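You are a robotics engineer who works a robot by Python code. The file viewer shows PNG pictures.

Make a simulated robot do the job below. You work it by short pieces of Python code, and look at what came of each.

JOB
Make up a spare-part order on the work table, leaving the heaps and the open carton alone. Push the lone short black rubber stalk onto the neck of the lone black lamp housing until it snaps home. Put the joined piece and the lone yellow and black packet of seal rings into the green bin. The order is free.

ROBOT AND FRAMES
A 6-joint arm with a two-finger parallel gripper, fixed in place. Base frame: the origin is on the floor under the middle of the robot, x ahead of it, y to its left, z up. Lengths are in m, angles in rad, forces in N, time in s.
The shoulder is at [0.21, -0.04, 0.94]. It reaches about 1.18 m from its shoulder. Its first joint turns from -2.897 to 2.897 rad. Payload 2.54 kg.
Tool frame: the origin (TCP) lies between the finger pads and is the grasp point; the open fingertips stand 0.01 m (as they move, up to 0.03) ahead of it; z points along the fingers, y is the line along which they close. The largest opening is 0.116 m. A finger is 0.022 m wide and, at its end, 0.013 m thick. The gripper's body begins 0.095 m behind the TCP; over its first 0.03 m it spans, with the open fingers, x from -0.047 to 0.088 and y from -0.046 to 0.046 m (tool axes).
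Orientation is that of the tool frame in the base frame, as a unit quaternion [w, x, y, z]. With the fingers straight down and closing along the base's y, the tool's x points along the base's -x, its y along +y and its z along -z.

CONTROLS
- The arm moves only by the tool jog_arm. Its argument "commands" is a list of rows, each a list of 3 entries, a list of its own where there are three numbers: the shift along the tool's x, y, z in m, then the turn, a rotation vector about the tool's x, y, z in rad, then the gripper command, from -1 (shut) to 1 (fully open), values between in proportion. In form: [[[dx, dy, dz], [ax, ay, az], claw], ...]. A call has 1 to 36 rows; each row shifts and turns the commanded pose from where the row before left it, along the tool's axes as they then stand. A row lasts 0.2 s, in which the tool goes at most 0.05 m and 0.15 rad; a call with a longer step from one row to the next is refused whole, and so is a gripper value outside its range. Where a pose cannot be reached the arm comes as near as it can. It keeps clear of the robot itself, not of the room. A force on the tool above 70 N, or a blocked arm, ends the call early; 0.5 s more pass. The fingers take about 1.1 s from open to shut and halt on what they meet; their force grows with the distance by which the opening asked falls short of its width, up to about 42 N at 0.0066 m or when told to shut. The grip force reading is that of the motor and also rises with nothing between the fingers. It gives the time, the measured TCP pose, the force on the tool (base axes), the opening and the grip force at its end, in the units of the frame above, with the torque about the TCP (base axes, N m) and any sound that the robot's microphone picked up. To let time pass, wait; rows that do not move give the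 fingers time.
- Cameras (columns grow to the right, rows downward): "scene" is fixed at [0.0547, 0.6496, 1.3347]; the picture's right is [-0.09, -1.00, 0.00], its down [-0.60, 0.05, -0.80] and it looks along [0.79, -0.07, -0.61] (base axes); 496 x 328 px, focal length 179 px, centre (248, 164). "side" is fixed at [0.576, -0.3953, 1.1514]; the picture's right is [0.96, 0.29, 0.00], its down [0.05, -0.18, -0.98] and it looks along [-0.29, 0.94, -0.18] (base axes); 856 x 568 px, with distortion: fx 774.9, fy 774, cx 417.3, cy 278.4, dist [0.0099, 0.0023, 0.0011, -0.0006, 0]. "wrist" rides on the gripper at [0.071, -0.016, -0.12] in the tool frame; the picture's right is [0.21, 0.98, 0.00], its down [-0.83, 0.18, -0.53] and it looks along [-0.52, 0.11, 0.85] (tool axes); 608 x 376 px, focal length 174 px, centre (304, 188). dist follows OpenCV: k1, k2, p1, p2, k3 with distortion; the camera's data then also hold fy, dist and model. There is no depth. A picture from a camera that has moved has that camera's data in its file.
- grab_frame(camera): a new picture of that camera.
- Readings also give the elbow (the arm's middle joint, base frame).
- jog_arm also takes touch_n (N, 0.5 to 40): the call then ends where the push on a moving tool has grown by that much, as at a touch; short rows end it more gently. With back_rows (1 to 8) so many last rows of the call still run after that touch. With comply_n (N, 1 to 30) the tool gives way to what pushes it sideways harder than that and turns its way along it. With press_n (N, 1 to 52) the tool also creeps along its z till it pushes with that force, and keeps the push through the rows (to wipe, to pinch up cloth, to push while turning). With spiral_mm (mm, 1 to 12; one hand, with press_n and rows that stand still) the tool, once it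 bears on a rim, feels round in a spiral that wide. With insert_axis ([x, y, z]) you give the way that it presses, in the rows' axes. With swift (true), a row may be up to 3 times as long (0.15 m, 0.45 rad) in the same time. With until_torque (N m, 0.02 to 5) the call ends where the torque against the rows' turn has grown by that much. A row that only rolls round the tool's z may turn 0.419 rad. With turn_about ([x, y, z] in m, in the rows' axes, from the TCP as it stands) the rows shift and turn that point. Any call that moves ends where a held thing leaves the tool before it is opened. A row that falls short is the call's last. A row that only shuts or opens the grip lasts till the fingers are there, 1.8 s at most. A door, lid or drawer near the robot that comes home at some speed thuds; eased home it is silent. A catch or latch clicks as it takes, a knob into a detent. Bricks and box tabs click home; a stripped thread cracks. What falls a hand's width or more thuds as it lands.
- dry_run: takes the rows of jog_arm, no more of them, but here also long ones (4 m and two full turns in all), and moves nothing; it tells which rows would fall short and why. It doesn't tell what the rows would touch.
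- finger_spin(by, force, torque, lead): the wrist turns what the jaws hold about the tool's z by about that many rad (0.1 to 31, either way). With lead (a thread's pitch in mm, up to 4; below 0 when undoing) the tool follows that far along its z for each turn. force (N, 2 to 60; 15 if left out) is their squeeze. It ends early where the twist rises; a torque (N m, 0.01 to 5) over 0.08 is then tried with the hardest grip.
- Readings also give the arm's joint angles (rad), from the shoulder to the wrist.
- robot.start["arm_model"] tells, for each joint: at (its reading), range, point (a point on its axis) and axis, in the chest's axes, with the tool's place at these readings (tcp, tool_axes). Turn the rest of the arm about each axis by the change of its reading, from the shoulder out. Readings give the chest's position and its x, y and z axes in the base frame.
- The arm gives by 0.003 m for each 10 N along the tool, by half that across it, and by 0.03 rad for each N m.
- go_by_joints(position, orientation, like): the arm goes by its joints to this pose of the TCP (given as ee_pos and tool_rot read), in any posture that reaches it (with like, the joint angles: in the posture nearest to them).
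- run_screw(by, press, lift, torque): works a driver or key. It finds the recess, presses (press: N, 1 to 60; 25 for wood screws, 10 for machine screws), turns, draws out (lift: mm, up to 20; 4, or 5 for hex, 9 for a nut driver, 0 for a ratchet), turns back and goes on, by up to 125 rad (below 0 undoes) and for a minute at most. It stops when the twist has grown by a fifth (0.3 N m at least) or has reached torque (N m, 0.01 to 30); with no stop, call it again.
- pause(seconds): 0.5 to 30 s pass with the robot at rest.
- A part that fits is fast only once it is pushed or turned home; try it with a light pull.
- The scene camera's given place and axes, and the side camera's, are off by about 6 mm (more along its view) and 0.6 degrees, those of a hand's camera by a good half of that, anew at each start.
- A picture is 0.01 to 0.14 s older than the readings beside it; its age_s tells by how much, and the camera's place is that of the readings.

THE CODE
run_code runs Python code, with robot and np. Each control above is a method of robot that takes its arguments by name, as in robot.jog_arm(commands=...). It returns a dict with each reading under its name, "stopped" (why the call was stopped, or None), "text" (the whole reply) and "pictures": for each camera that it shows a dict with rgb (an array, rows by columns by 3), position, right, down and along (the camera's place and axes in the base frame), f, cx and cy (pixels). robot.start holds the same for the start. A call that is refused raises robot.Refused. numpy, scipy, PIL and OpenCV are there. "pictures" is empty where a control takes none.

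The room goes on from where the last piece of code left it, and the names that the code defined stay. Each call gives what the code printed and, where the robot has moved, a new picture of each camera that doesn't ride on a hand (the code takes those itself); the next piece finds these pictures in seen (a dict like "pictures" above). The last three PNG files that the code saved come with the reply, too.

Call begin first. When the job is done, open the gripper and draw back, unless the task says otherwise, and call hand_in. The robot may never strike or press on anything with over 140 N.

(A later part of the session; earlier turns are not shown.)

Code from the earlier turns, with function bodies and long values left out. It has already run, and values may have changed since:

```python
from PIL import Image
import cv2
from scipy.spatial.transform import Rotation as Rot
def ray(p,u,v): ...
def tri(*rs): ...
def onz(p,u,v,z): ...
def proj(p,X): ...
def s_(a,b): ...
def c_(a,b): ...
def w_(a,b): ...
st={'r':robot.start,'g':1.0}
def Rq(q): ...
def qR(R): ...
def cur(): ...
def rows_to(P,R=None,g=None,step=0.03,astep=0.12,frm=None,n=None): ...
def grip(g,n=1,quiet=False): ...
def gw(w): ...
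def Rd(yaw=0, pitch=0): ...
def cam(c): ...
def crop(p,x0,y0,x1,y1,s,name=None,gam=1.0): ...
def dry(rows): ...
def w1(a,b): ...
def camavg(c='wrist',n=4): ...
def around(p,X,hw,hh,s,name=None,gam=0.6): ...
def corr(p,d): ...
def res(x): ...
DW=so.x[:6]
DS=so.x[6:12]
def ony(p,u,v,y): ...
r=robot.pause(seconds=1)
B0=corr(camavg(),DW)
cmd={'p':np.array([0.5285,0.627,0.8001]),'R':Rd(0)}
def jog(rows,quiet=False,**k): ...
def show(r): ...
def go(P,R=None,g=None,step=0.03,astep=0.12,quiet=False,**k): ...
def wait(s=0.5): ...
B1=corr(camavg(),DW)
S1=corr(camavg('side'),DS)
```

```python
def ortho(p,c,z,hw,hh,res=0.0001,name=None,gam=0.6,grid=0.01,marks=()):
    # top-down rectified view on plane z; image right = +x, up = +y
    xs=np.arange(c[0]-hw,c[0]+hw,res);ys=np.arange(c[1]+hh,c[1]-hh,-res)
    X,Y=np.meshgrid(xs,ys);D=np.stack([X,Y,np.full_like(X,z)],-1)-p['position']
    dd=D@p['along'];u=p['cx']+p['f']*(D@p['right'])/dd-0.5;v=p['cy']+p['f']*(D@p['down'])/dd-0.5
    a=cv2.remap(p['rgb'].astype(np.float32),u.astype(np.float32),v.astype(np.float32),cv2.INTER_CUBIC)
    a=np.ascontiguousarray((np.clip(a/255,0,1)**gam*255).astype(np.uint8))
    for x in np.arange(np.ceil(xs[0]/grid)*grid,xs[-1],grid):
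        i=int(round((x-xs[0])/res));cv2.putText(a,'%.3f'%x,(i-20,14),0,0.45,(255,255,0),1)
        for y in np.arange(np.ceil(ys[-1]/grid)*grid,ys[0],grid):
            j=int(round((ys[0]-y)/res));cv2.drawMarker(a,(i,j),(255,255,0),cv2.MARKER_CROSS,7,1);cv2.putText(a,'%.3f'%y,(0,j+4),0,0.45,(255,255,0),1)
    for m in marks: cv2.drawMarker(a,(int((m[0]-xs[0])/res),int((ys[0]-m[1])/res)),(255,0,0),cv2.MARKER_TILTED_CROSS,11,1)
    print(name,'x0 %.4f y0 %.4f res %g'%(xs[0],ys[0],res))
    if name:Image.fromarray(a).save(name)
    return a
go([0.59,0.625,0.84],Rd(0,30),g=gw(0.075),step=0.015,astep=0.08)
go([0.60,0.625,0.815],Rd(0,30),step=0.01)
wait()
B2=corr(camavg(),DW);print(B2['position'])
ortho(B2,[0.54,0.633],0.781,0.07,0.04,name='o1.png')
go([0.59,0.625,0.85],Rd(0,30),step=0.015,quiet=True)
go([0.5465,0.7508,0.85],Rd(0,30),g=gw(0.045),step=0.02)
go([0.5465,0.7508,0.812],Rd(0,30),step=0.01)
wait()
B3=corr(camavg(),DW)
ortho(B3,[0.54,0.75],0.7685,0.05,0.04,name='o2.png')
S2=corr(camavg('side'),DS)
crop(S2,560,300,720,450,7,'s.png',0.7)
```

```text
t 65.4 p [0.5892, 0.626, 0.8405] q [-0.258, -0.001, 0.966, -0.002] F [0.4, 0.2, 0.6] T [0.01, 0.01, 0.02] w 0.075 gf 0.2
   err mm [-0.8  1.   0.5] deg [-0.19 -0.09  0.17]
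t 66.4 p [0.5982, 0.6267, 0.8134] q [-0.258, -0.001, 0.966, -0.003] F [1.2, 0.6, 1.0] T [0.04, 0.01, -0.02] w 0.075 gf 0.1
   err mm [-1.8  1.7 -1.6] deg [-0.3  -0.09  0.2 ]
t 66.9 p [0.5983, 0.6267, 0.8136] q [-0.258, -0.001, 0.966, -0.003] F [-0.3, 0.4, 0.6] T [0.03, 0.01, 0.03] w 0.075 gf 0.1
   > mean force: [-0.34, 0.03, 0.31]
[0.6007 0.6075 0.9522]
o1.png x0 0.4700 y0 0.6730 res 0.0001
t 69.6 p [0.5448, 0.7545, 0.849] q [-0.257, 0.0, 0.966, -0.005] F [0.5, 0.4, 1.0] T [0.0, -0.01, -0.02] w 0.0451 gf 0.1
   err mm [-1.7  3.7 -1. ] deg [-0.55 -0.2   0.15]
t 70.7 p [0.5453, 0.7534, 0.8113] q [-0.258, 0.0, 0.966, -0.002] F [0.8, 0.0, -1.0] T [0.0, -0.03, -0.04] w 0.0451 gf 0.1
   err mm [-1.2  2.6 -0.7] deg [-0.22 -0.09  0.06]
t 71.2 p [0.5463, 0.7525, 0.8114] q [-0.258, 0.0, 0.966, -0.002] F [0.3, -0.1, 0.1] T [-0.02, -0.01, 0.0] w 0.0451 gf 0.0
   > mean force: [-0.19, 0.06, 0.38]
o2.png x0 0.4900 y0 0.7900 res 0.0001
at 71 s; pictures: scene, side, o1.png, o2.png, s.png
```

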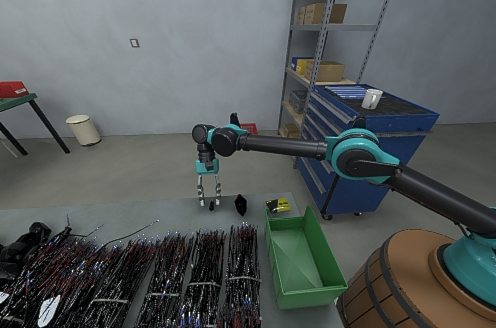

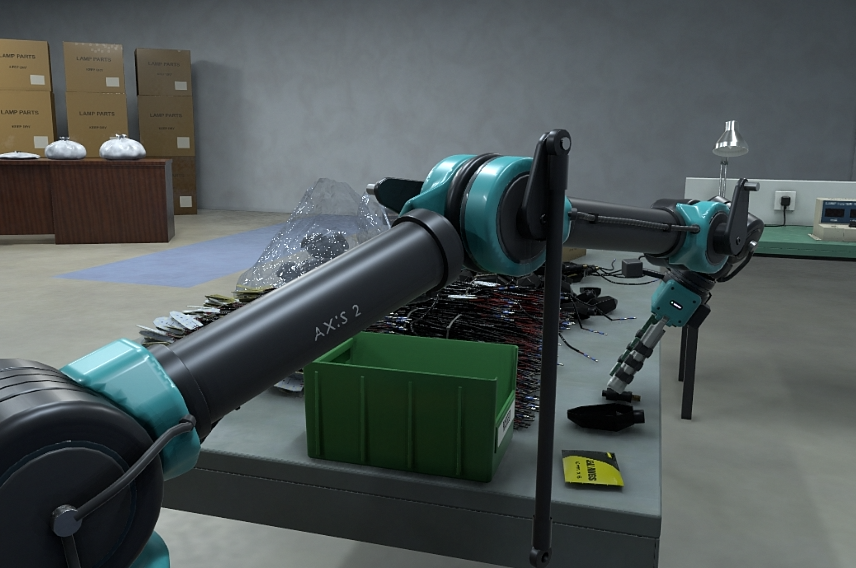

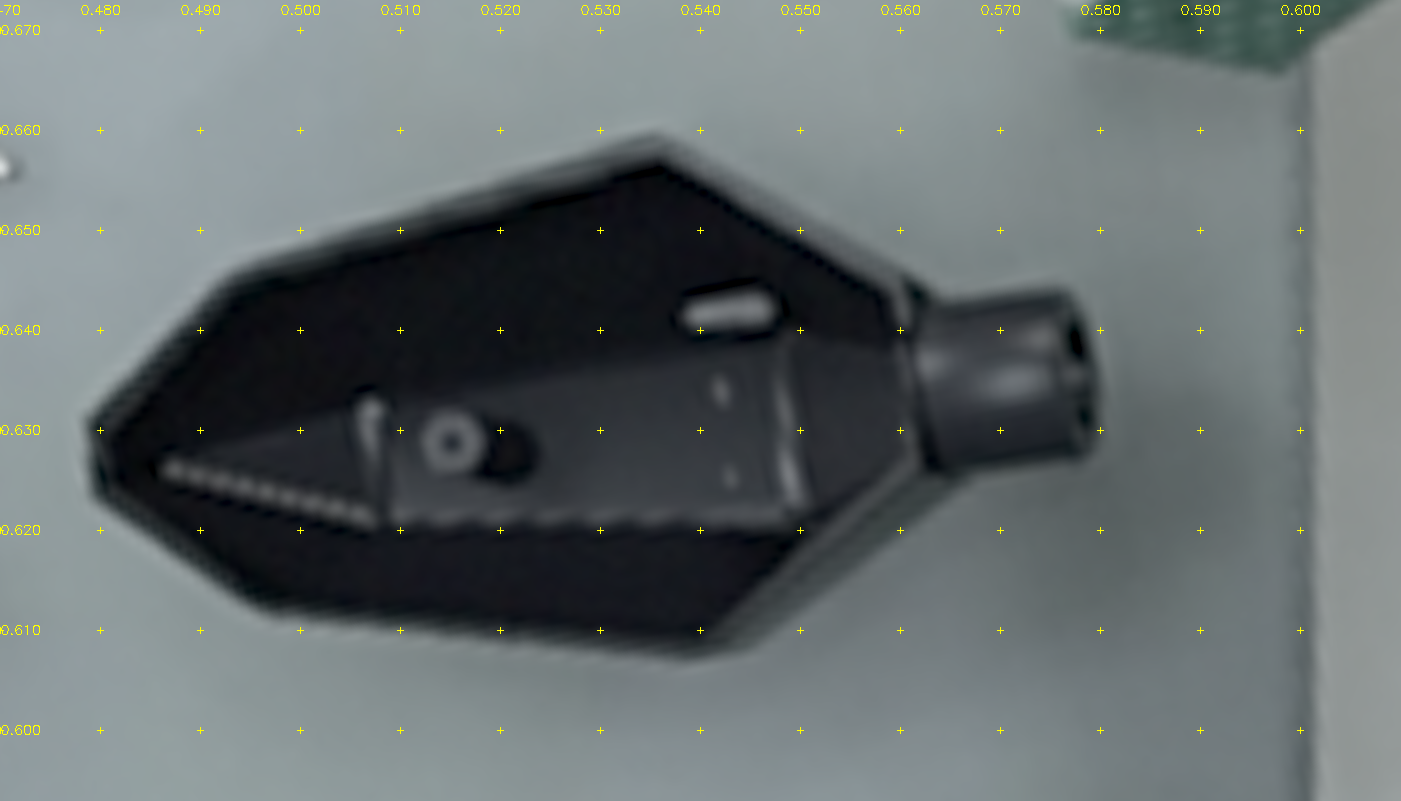

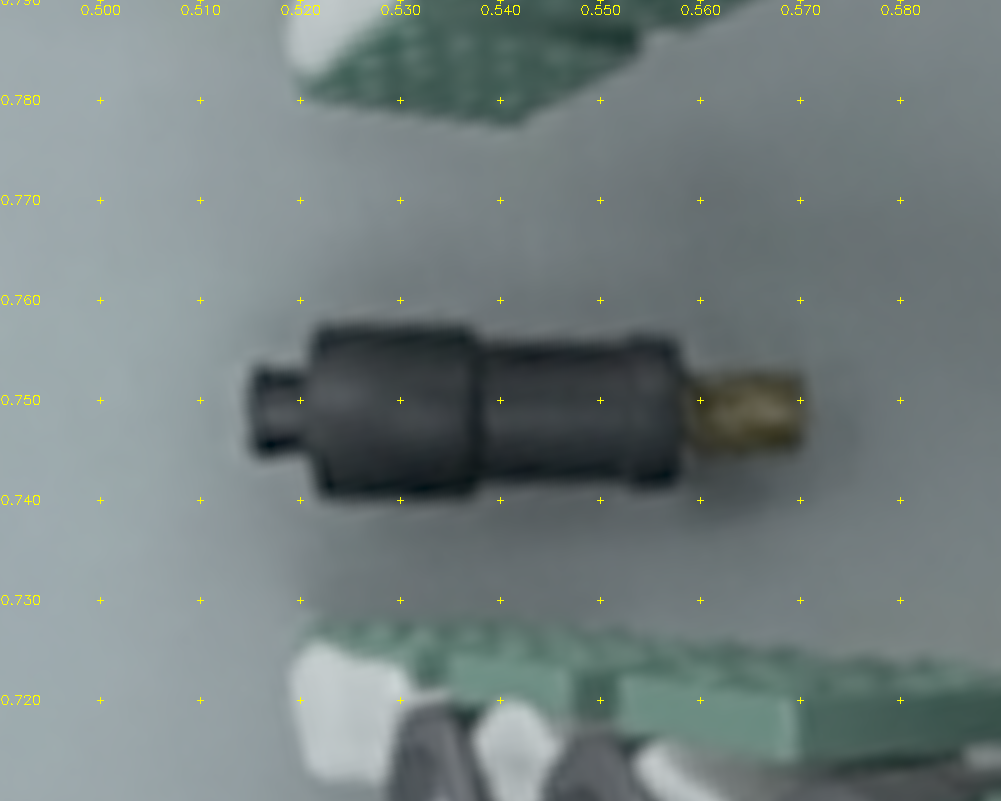

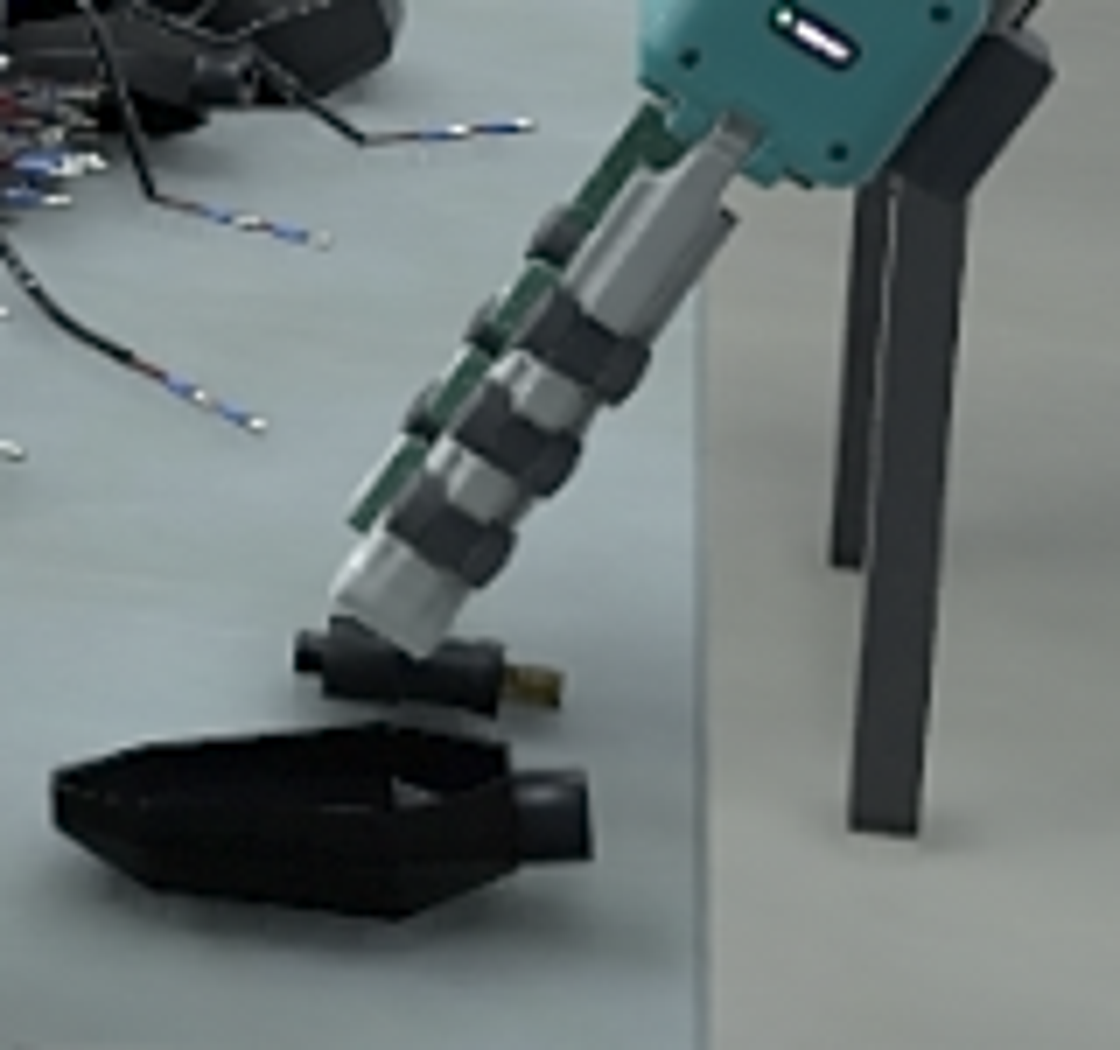

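```python
go([0.547,0.7485,0.80],Rd(0,30),g=gw(0.03),step=0.004)
r=go([0.547,0.7485,0.790],Rd(0,30),step=0.001,touch_n=3)
p_=cmd['p'].copy()
go([0.547,0.7485,p_[2]+0.001],Rd(0,30))
wait()
B4=corr(camavg(),DW)
ortho(B4,[0.54,0.75],0.7685,0.05,0.04,name='o2.png')
S2=corr(camavg('side'),DS)
crop(S2,560,300,720,450,7,'s.png',0.7)
```

```text
t 72.2 p [0.5463, 0.7497, 0.8006] q [-0.257, -0.001, 0.966, -0.003] F [0.7, -0.2, 0.6] T [-0.01, 0.0, 0.01] w 0.0304 gf 0.1
   err mm [-0.7  1.2  0.6] deg [-0.3 -0.2  0.2]
t 74.8 p [0.5467, 0.7497, 0.7904] q [-0.257, -0.001, 0.966, -0.003] F [-0.1, -0.4, -0.6] T [-0.02, 0.04, 0.01] w 0.0304 gf 0.2
   > stopped in row 10: the force on the tool changed by as much as was asked; the commanded pose now lies on the row's line, as far along as the tool got
   err mm [0. 0. 0.] deg [0. 0. 0.]
t 75.2 p [0.5478, 0.749, 0.7938] q [-0.258, 0.003, 0.966, 0.001] F [0.5, -0.2, 0.0] T [-0.01, -0.01, 0.01] w 0.0304 gf 0.1
   err mm [0.8 0.5 2.4] deg [ 0.02 -0.09 -0.36]
t 75.7 p [0.5476, 0.7492, 0.7935] q [-0.258, 0.003, 0.966, 0.001] F [0.1, -0.6, -0.2] T [-0.01, -0.01, -0.01] w 0.0304 gf 0.0
   > mean force: [0.19, -0.01, 0.01]
o2.png x0 0.4900 y0 0.7900 res 0.0001
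at 76 s; pictures: scene, side, o2.png, s.png
```

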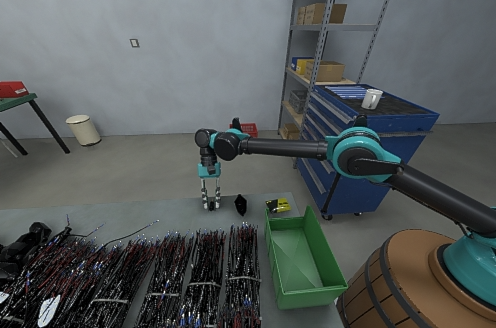

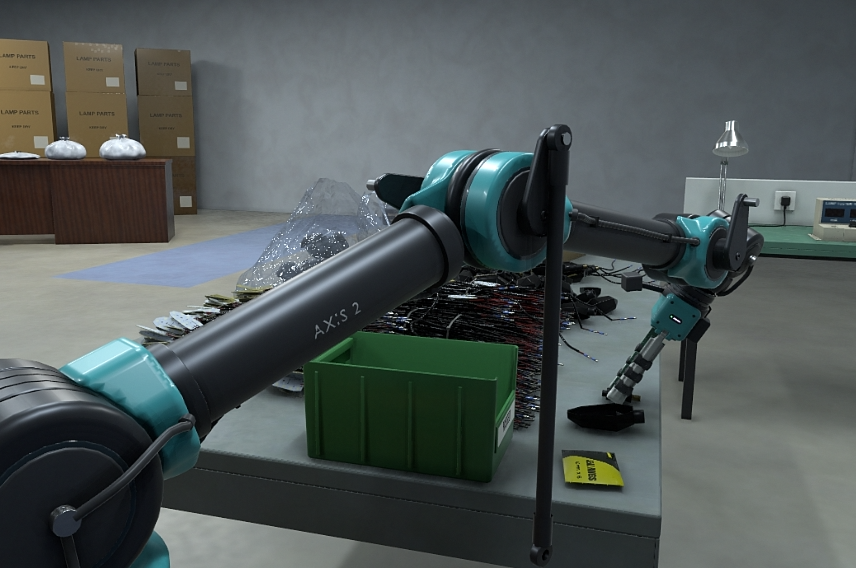

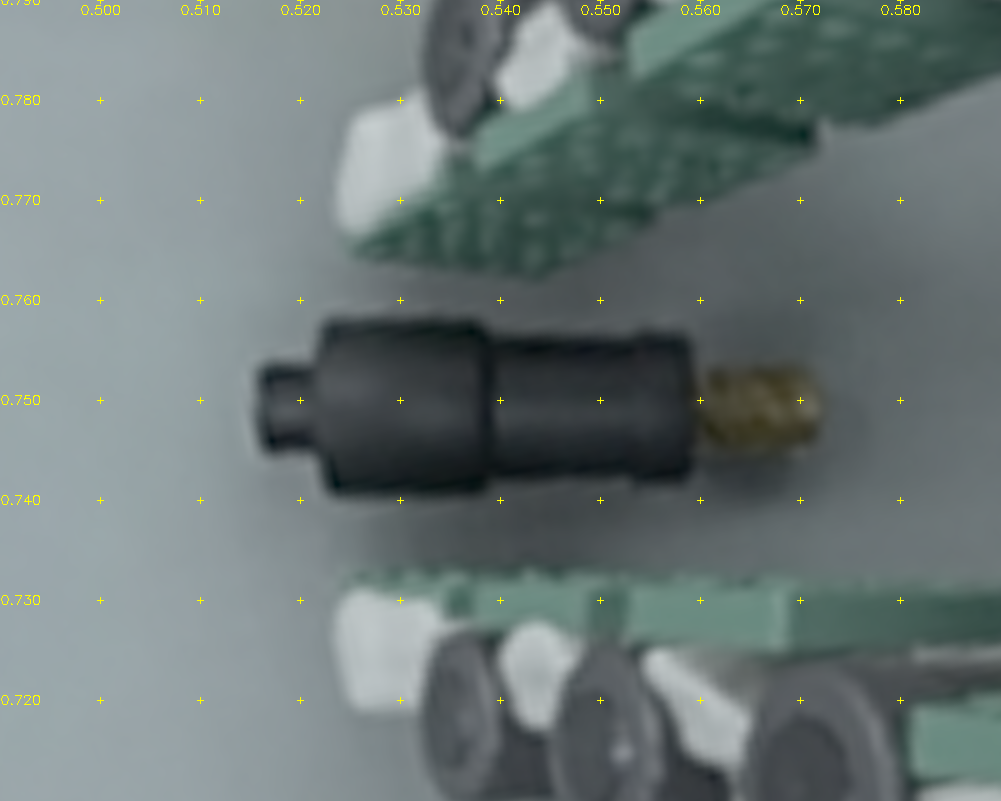

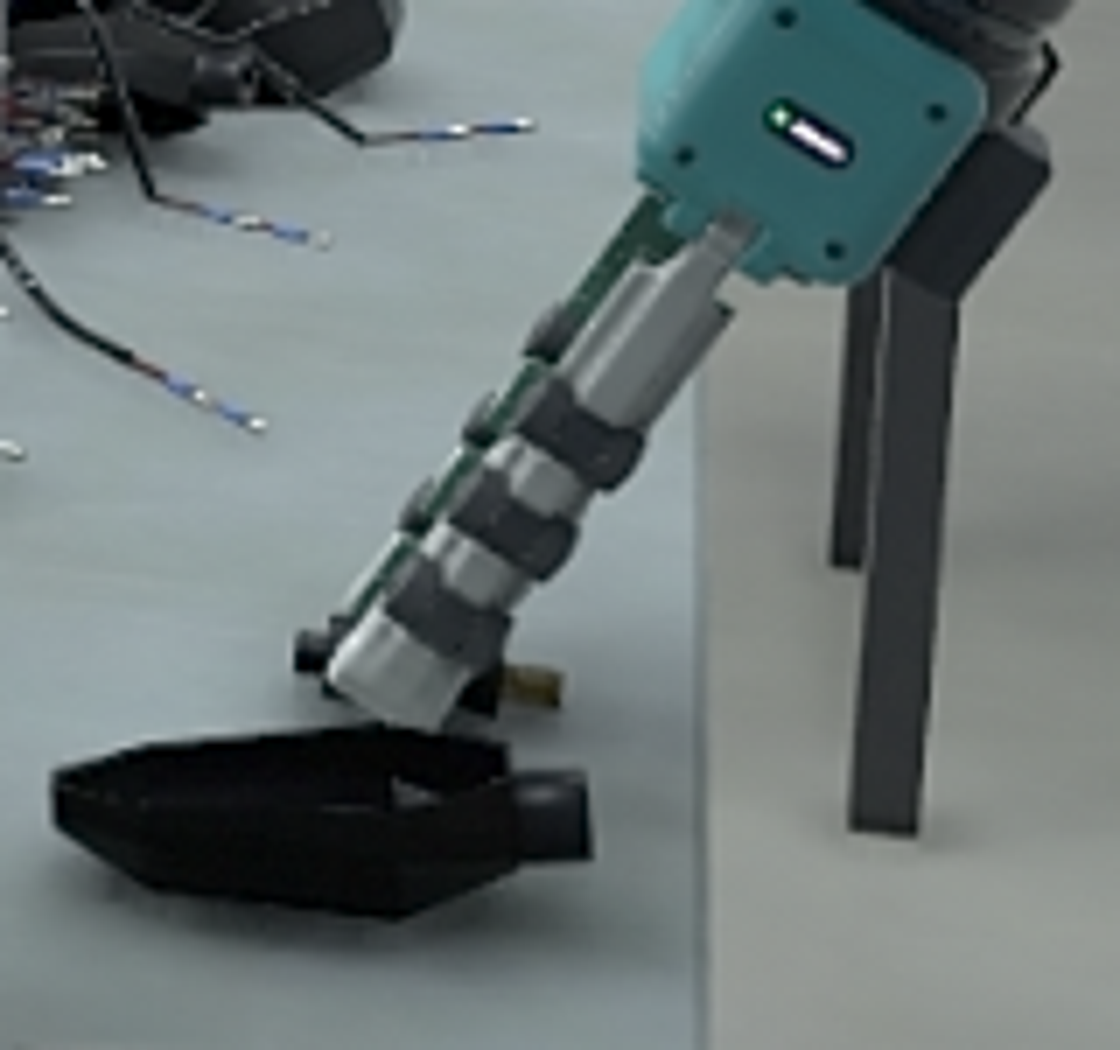

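```python
go(cmd['p']+[-0.001,0.0003,-0.001],Rd(0,30))
grip(gw(0.022));grip(gw(0.016));grip(-1)
wait()
B5=corr(camavg(),DW)
ortho(B5,[0.54,0.75],0.7685,0.05,0.04,name='o2.png')
Pg,Rg=cur()
go(cmd['p']+[0,0,0.05],Rd(0,30),step=0.01)
wait()
B6=corr(camavg(),DW)
ortho(B6,[0.54,0.75],0.7685+cur()[0][2]-Pg[2],0.05,0.04,name='o3.png')
S2=corr(camavg('side'),DS)
crop(S2,560,300,720,450,7,'s.png',0.7)
```

```text
t 76.1 p [0.5459, 0.748, 0.7919] q [-0.258, 0.003, 0.966, 0.001] F [0.4, -0.7, 0.3] T [0.01, 0.04, 0.01] w 0.0304 gf 0.0
   err mm [-0.1 -0.8  1.5] deg [ 0.02 -0.09 -0.36]
t 76.9 p [0.5459, 0.7481, 0.7908] q [-0.259, 0.003, 0.966, 0.0] F [-0.1, -0.5, 0.9] T [-0.04, 0.02, 0.0] w 0.0219 gf 0.0
   > mean force: [-0.01, 0.11, 0.8]
   err mm [-0.1 -0.7  0.4] deg [-0.09  0.02 -0.33]
t 78.3 p [0.5454, 0.7497, 0.7917] q [-0.26, 0.004, 0.966, 0.0] F [0.2, 0.3, -0.5] T [0.0, -0.05, 0.01] w 0.0176 gf 7.6
   > mean force: [0.14, 0.12, 0.17]
   err mm [-0.6  0.9  1.3] deg [-0.12  0.13 -0.44]
t 79.1 p [0.5457, 0.7494, 0.792] q [-0.261, 0.002, 0.965, 0.001] F [-0.4, -0.3, -0.3] T [-0.01, 0.0, 0.02] w 0.0173 gf 42.2
   > mean force: [0.04, -0.04, 0.05]
   err mm [-0.3  0.6  1.6] deg [ 0.05  0.27 -0.25]
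t 79.6 p [0.5458, 0.7494, 0.792] q [-0.261, 0.002, 0.965, 0.001] F [-0.2, 0.0, 0.2] T [-0.02, -0.02, -0.03] w 0.0173 gf 41.3
   > mean force: [0.1, 0.43, 0.44]
o2.png x0 0.4900 y0 0.7900 res 0.0001
t 81.2 p [0.5452, 0.7488, 0.8411] q [-0.26, 0.002, 0.966, 0.001] F [0.7, 0.0, 0.8] T [-0.01, 0.01, 0.01] w 0.0173 gf 41.2
   err mm [-0.8  0.   0.7] deg [ 0.05  0.13 -0.25]
t 81.7 p [0.5453, 0.7488, 0.8406] q [-0.261, 0.002, 0.965, 0.001] F [0.3, -0.4, 0.1] T [-0.01, 0.02, 0.03] w 0.0173 gf 42.1
   > mean force: [0.03, 0.64, -0.08]
o3.png x0 0.4900 y0 0.7900 res 0.0001
at 82 s; pictures: scene, side, o2.png, o3.png, s.png
```

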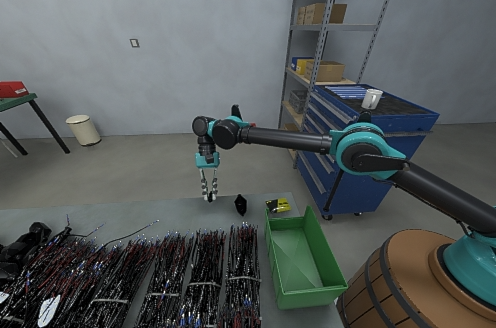

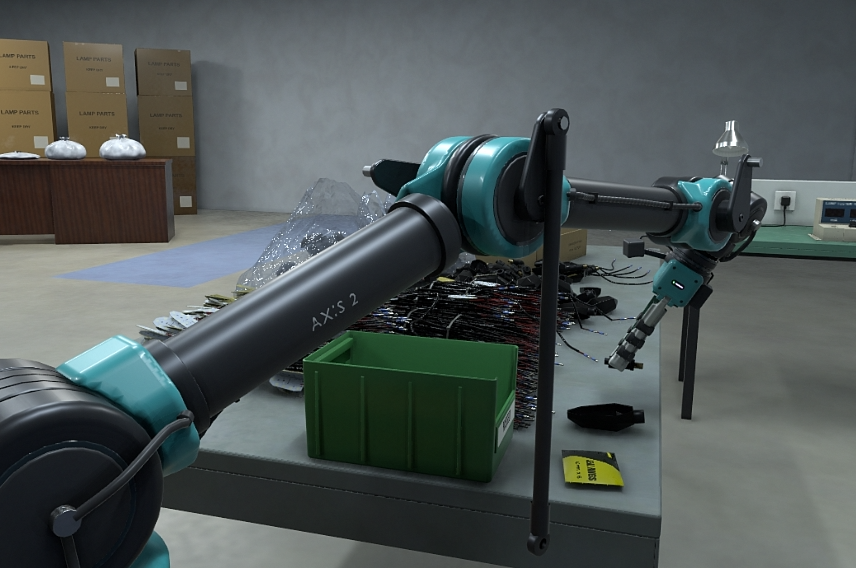

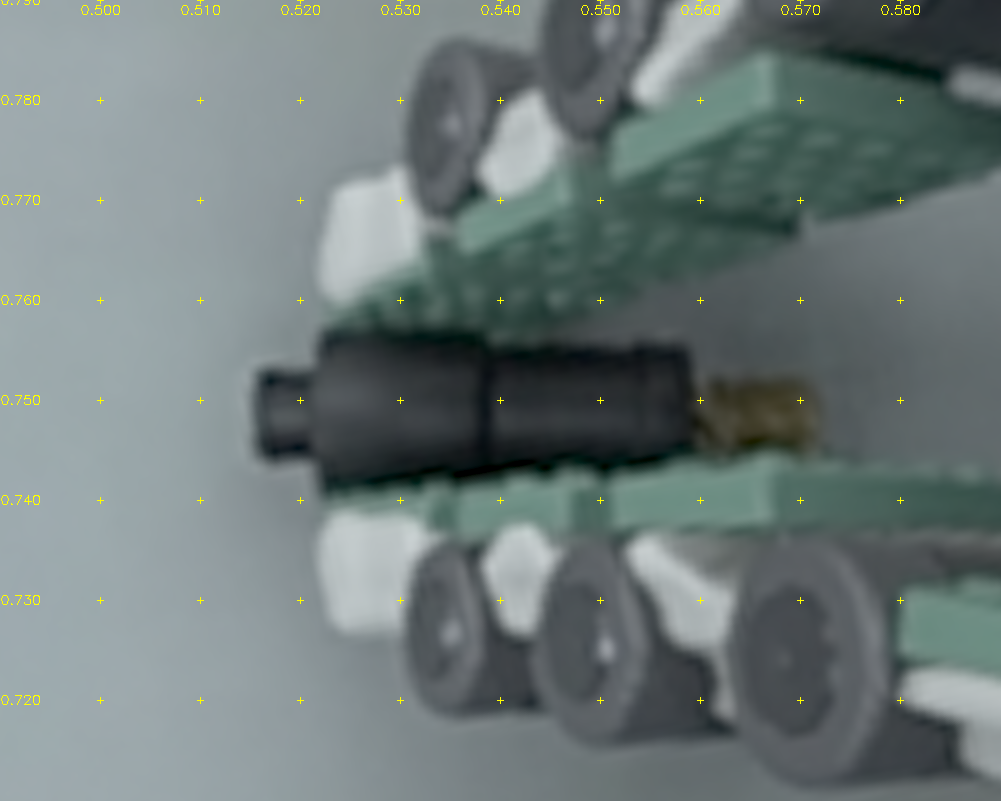

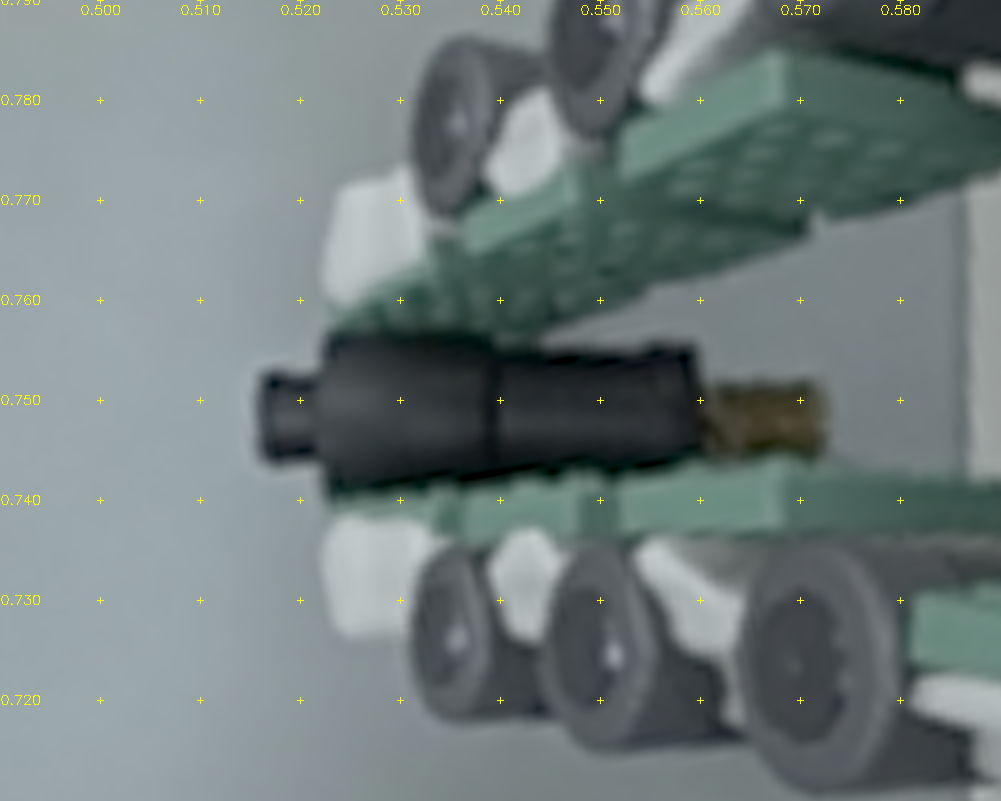

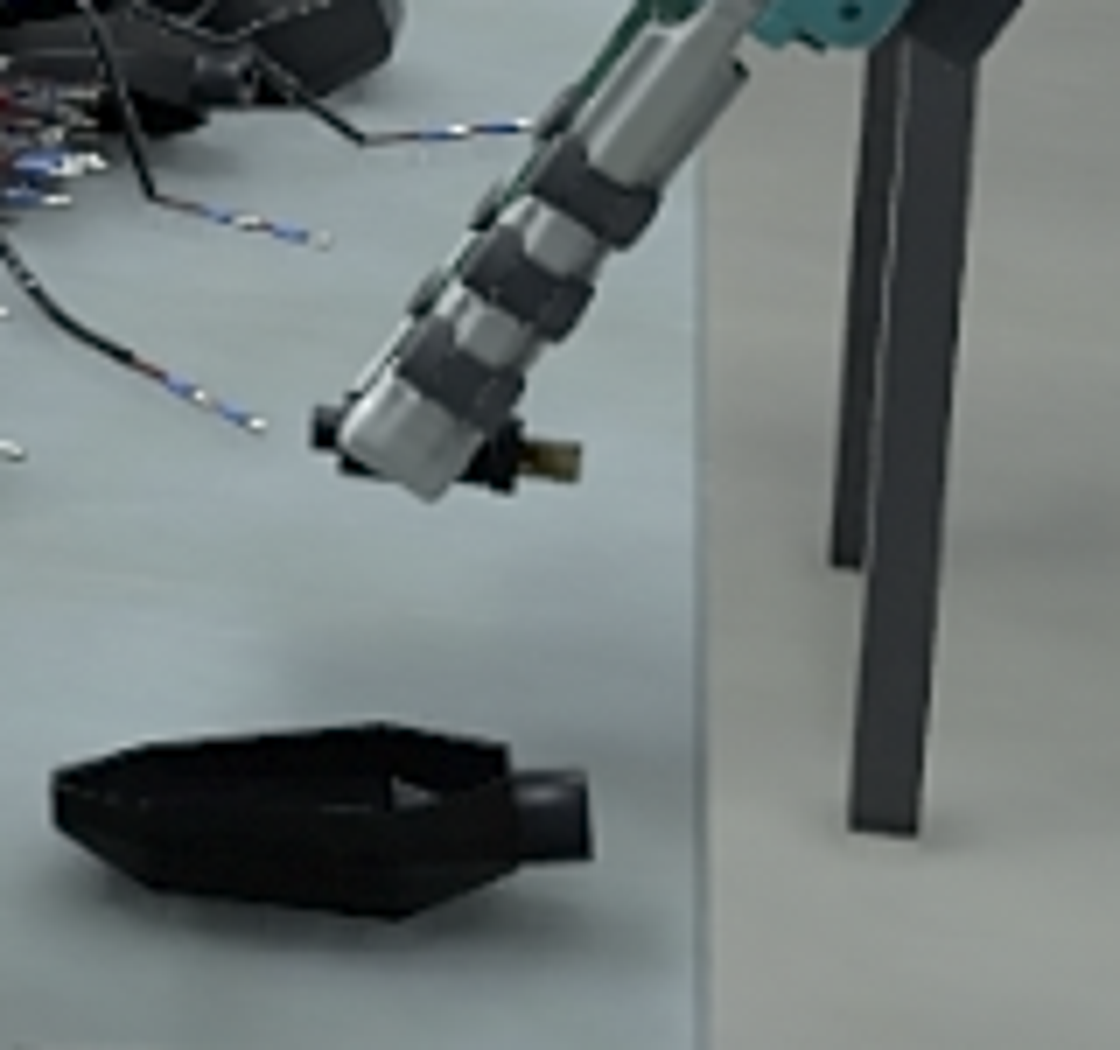

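```python
P1,R1=cur()
a=ony(S2,560+313/7,300+428/7,0.7495);b=ony(S2,560+580/7,300+462/7,0.7495)
print(a,b,np.degrees(np.arctan2(a[2]-b[2],b[0]-a[0])),P1)
m=ony(S2,560+589/7,300+816/7,0.6357);t=ony(S2,560+55/7,300+800/7,0.6272);nb=ony(S2,560+513/7,300+816/7,0.6344)
print('mouth',m,'tip',t,'nb',nb)
# collar face centre in the tool frame
face_t=Rg.inv().apply(np.array([0.5217,0.7490,0.7690])-Pg);print(face_t)
face_t[1]=0
YAW=4.9
def pose_face(F,theta,yaw=None):
    R=Rd(YAW if yaw is None else yaw,30-theta);return np.array(F)-R.apply(face_t),R
ax=np.array([np.cos(np.radians(YAW)),np.sin(np.radians(YAW)),0])
mouth=np.array([0.5778,0.6357,0.781])
P,R=pose_face(mouth+ax*0.016+[0,0,0.04],0);go(P,R,step=0.02)
P,R=pose_face(mouth+ax*0.014,0);go(P,R,step=0.008)
wait()
def look(z=0.781,sz=(610,380,690,440),sc=14):
    global Bw,Bs
    Bw=corr(camavg(),DW);Bs=corr(camavg('side',6),DS)
    ortho(Bw,[0.578,0.636],z,0.035,0.02,res=0.00006,name='o.png',grid=0.005)
    crop(Bs,*sz,sc,'s.png',0.6)
look()
```

```text
[0.5163 0.7495 0.8191] [0.5709 0.7495 0.8168] 2.462159198962351 [0.5453 0.7488 0.8406]
mouth [0.5768 0.6357 0.7804] tip [0.4773 0.6272 0.7752] nb [0.5629 0.6344 0.7793]
[ 0.0092 -0.0005  0.032 ]
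t 83.5 p [0.6172, 0.6392, 0.8452] q [-0.26, -0.038, 0.965, -0.008] F [0.0, 0.9, 0.1] T [-0.03, -0.03, -0.01] w 0.0173 gf 42.2
   err mm [-0.4  0.1  1.1] deg [ 0.23  0.17 -0.46]
t 85.0 p [0.6148, 0.6385, 0.8063] q [-0.261, -0.038, 0.965, -0.009] F [-0.6, -0.1, 0.0] T [-0.02, 0.0, -0.04] w 0.0173 gf 42.1
   err mm [-0.9 -0.4  2.2] deg [ 0.12  0.27 -0.43]
t 85.5 p [0.6143, 0.6393, 0.8054] q [-0.261, -0.038, 0.965, -0.009] F [-0.3, -1.0, -0.1] T [0.01, 0.02, -0.01] w 0.0173 gf 41.6
   > mean force: [0.19, -0.16, -0.24]
o.png x0 0.5430 y0 0.6560 res 6e-05
at 86 s; pictures: scene, side, o.png, s.png
```

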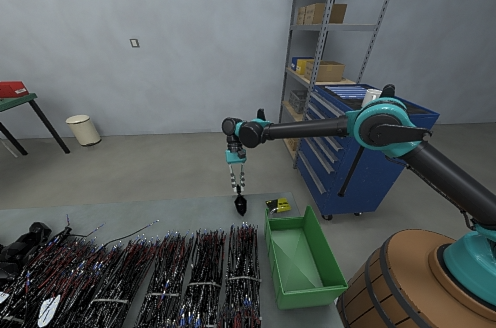

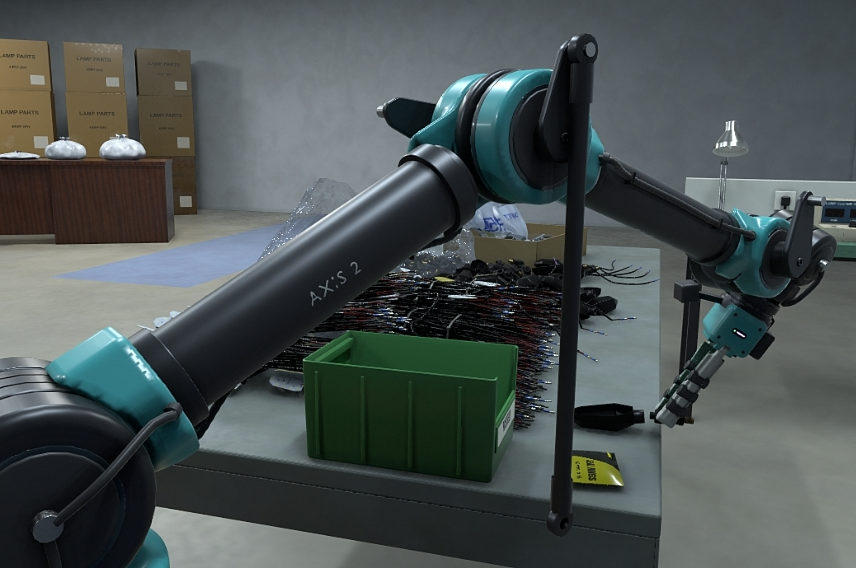

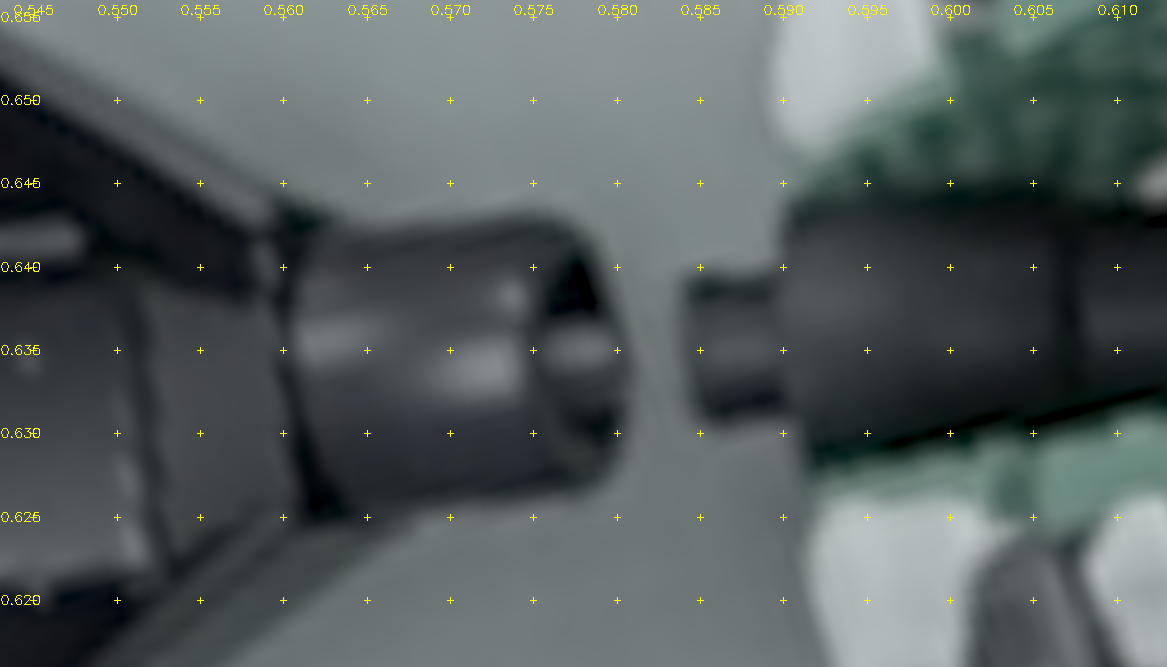

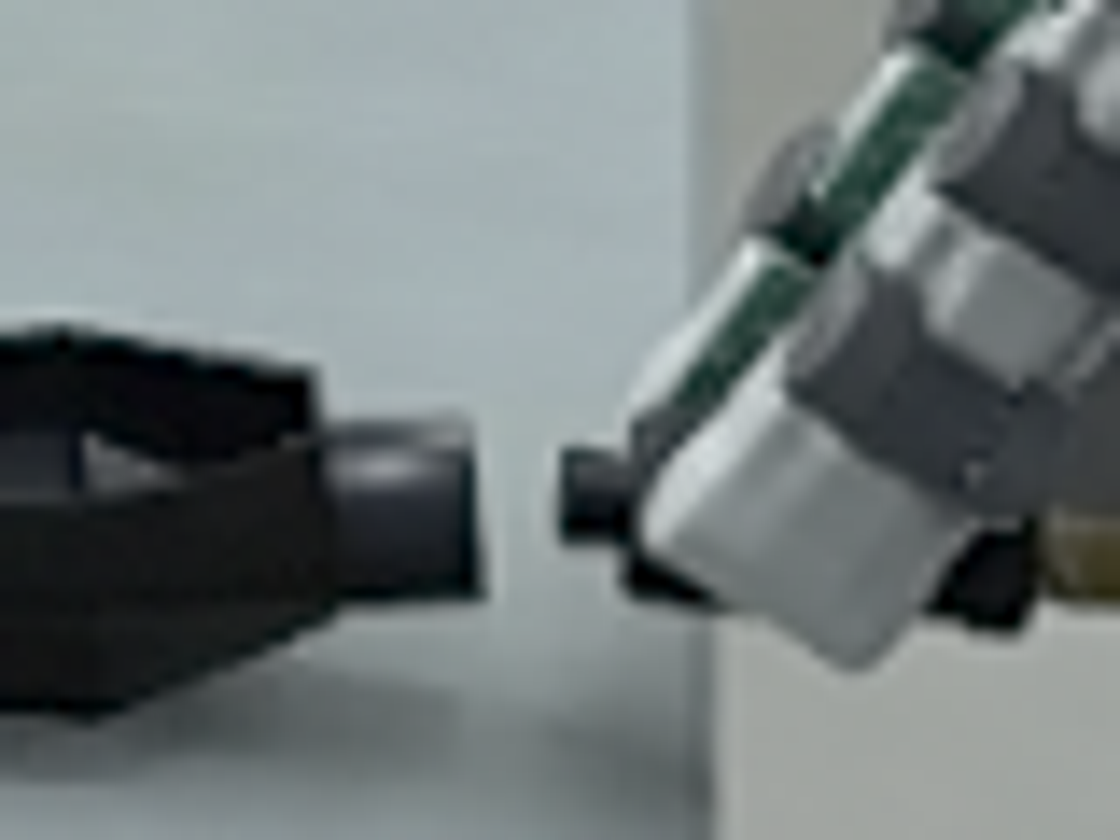

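```python
mouth=np.array([0.5778,0.6359,0.7801])
def axv(el): 
    e=np.radians(el);return ax*np.cos(e)+np.array([0,0,np.sin(e)])
P,R=pose_face(mouth+axv(3.5)*0.0095,6);go(P,R,step=0.002,astep=0.03)
wait()
look()
```

```text
t 86.7 p [0.6084, 0.6373, 0.8077] q [-0.207, -0.039, 0.977, -0.008] F [0.3, 1.1, -0.7] T [0.02, -0.04, -0.02] w 0.0173 gf 41.8
   err mm [-0.2 -1.2  1.5] deg [ 0.04 -0.07 -0.33]
t 87.2 p [0.6085, 0.6373, 0.8077] q [-0.207, -0.039, 0.977, -0.008] F [-0.2, -0.3, 0.8] T [0.02, -0.03, -0.02] w 0.0173 gf 41.8
   > mean force: [0.13, 0.14, -0.07]
o.png x0 0.5430 y0 0.6560 res 6e-05
at 87 s; pictures: scene, side, o.png, s.png
```

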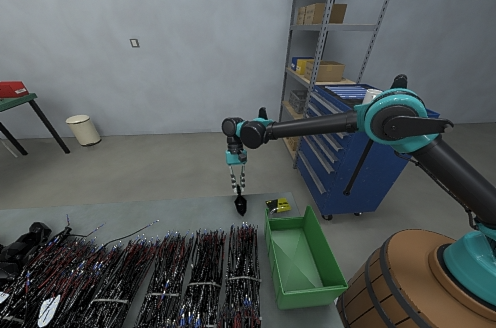

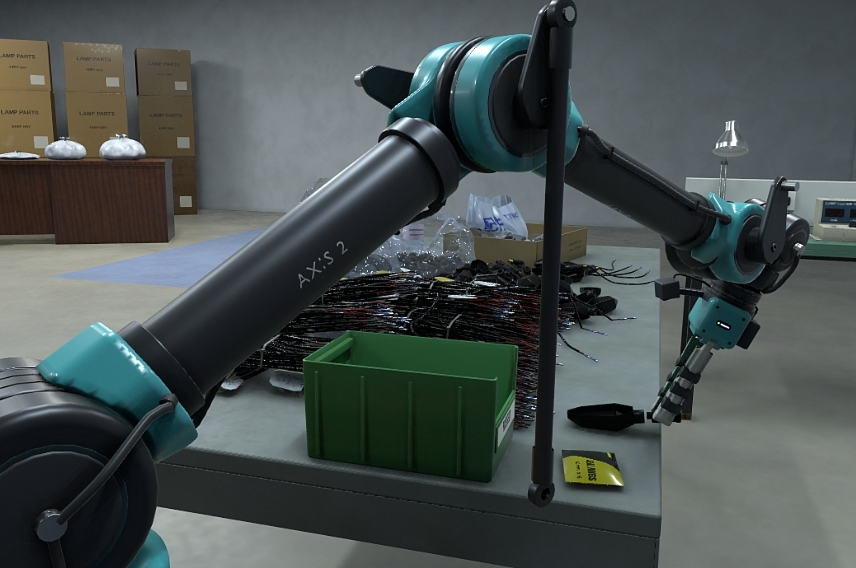

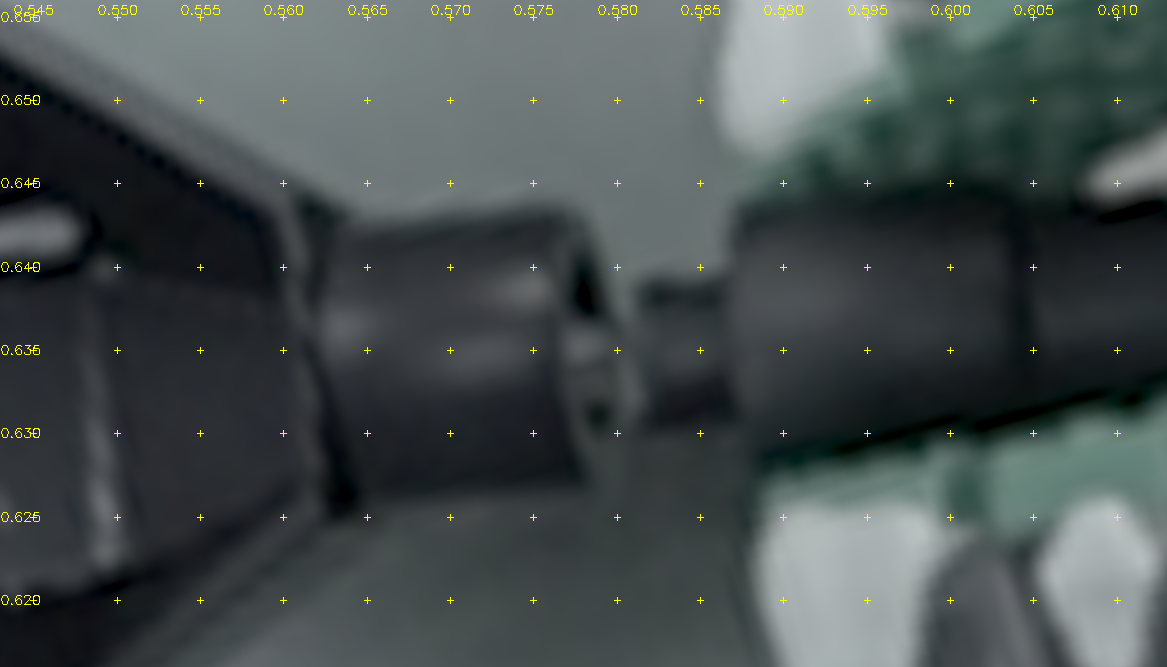

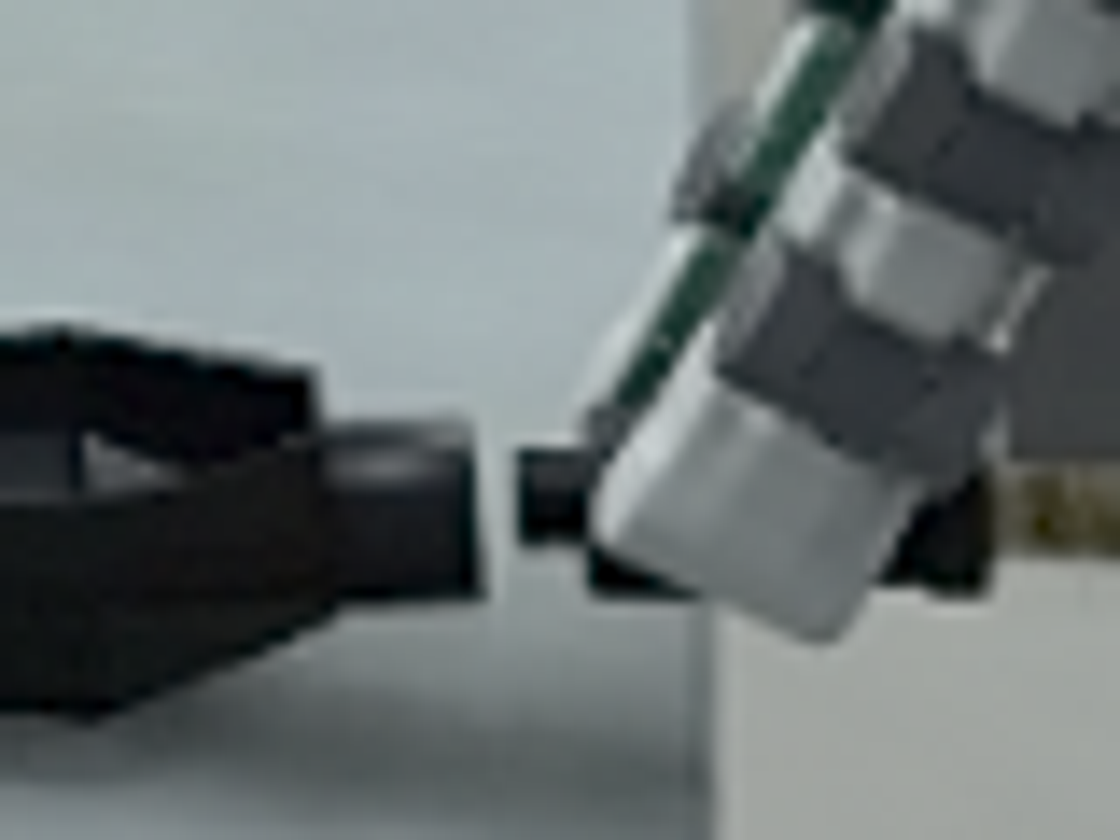

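```python
mouth=mouth+[0,0.0007,-0.0008]
P,R=pose_face(mouth+axv(3.5)*0.009,6);go(P,R,step=0.001)
P,R=pose_face(mouth+axv(3.5)*0.003,6);go(P,R,step=0.0007)
wait()
look()
```

```text
t 87.6 p [0.6061, 0.6402, 0.807] q [-0.207, -0.039, 0.977, -0.008] F [0.4, 0.0, 0.2] T [0.0, 0.02, 0.0] w 0.0173 gf 42.0
   err mm [-2.   1.   1.7] deg [ 0.04 -0.07 -0.33]
t 89.9 p [0.6003, 0.638, 0.8064] q [-0.207, -0.039, 0.977, -0.008] F [0.2, 0.1, 0.0] T [0.02, 0.0, -0.03] w 0.0173 gf 41.7
   err mm [-1.8 -0.7  1.4] deg [ 0.04 -0.07 -0.33]
t 90.4 p [0.6, 0.638, 0.8061] q [-0.207, -0.039, 0.977, -0.008] F [-0.7, 0.8, -0.5] T [0.02, -0.03, 0.0] w 0.0173 gf 42.2
   > mean force: [0.17, -0.03, -0.17]
o.png x0 0.5430 y0 0.6560 res 6e-05
at 90 s; pictures: scene, side, o.png, s.png
```

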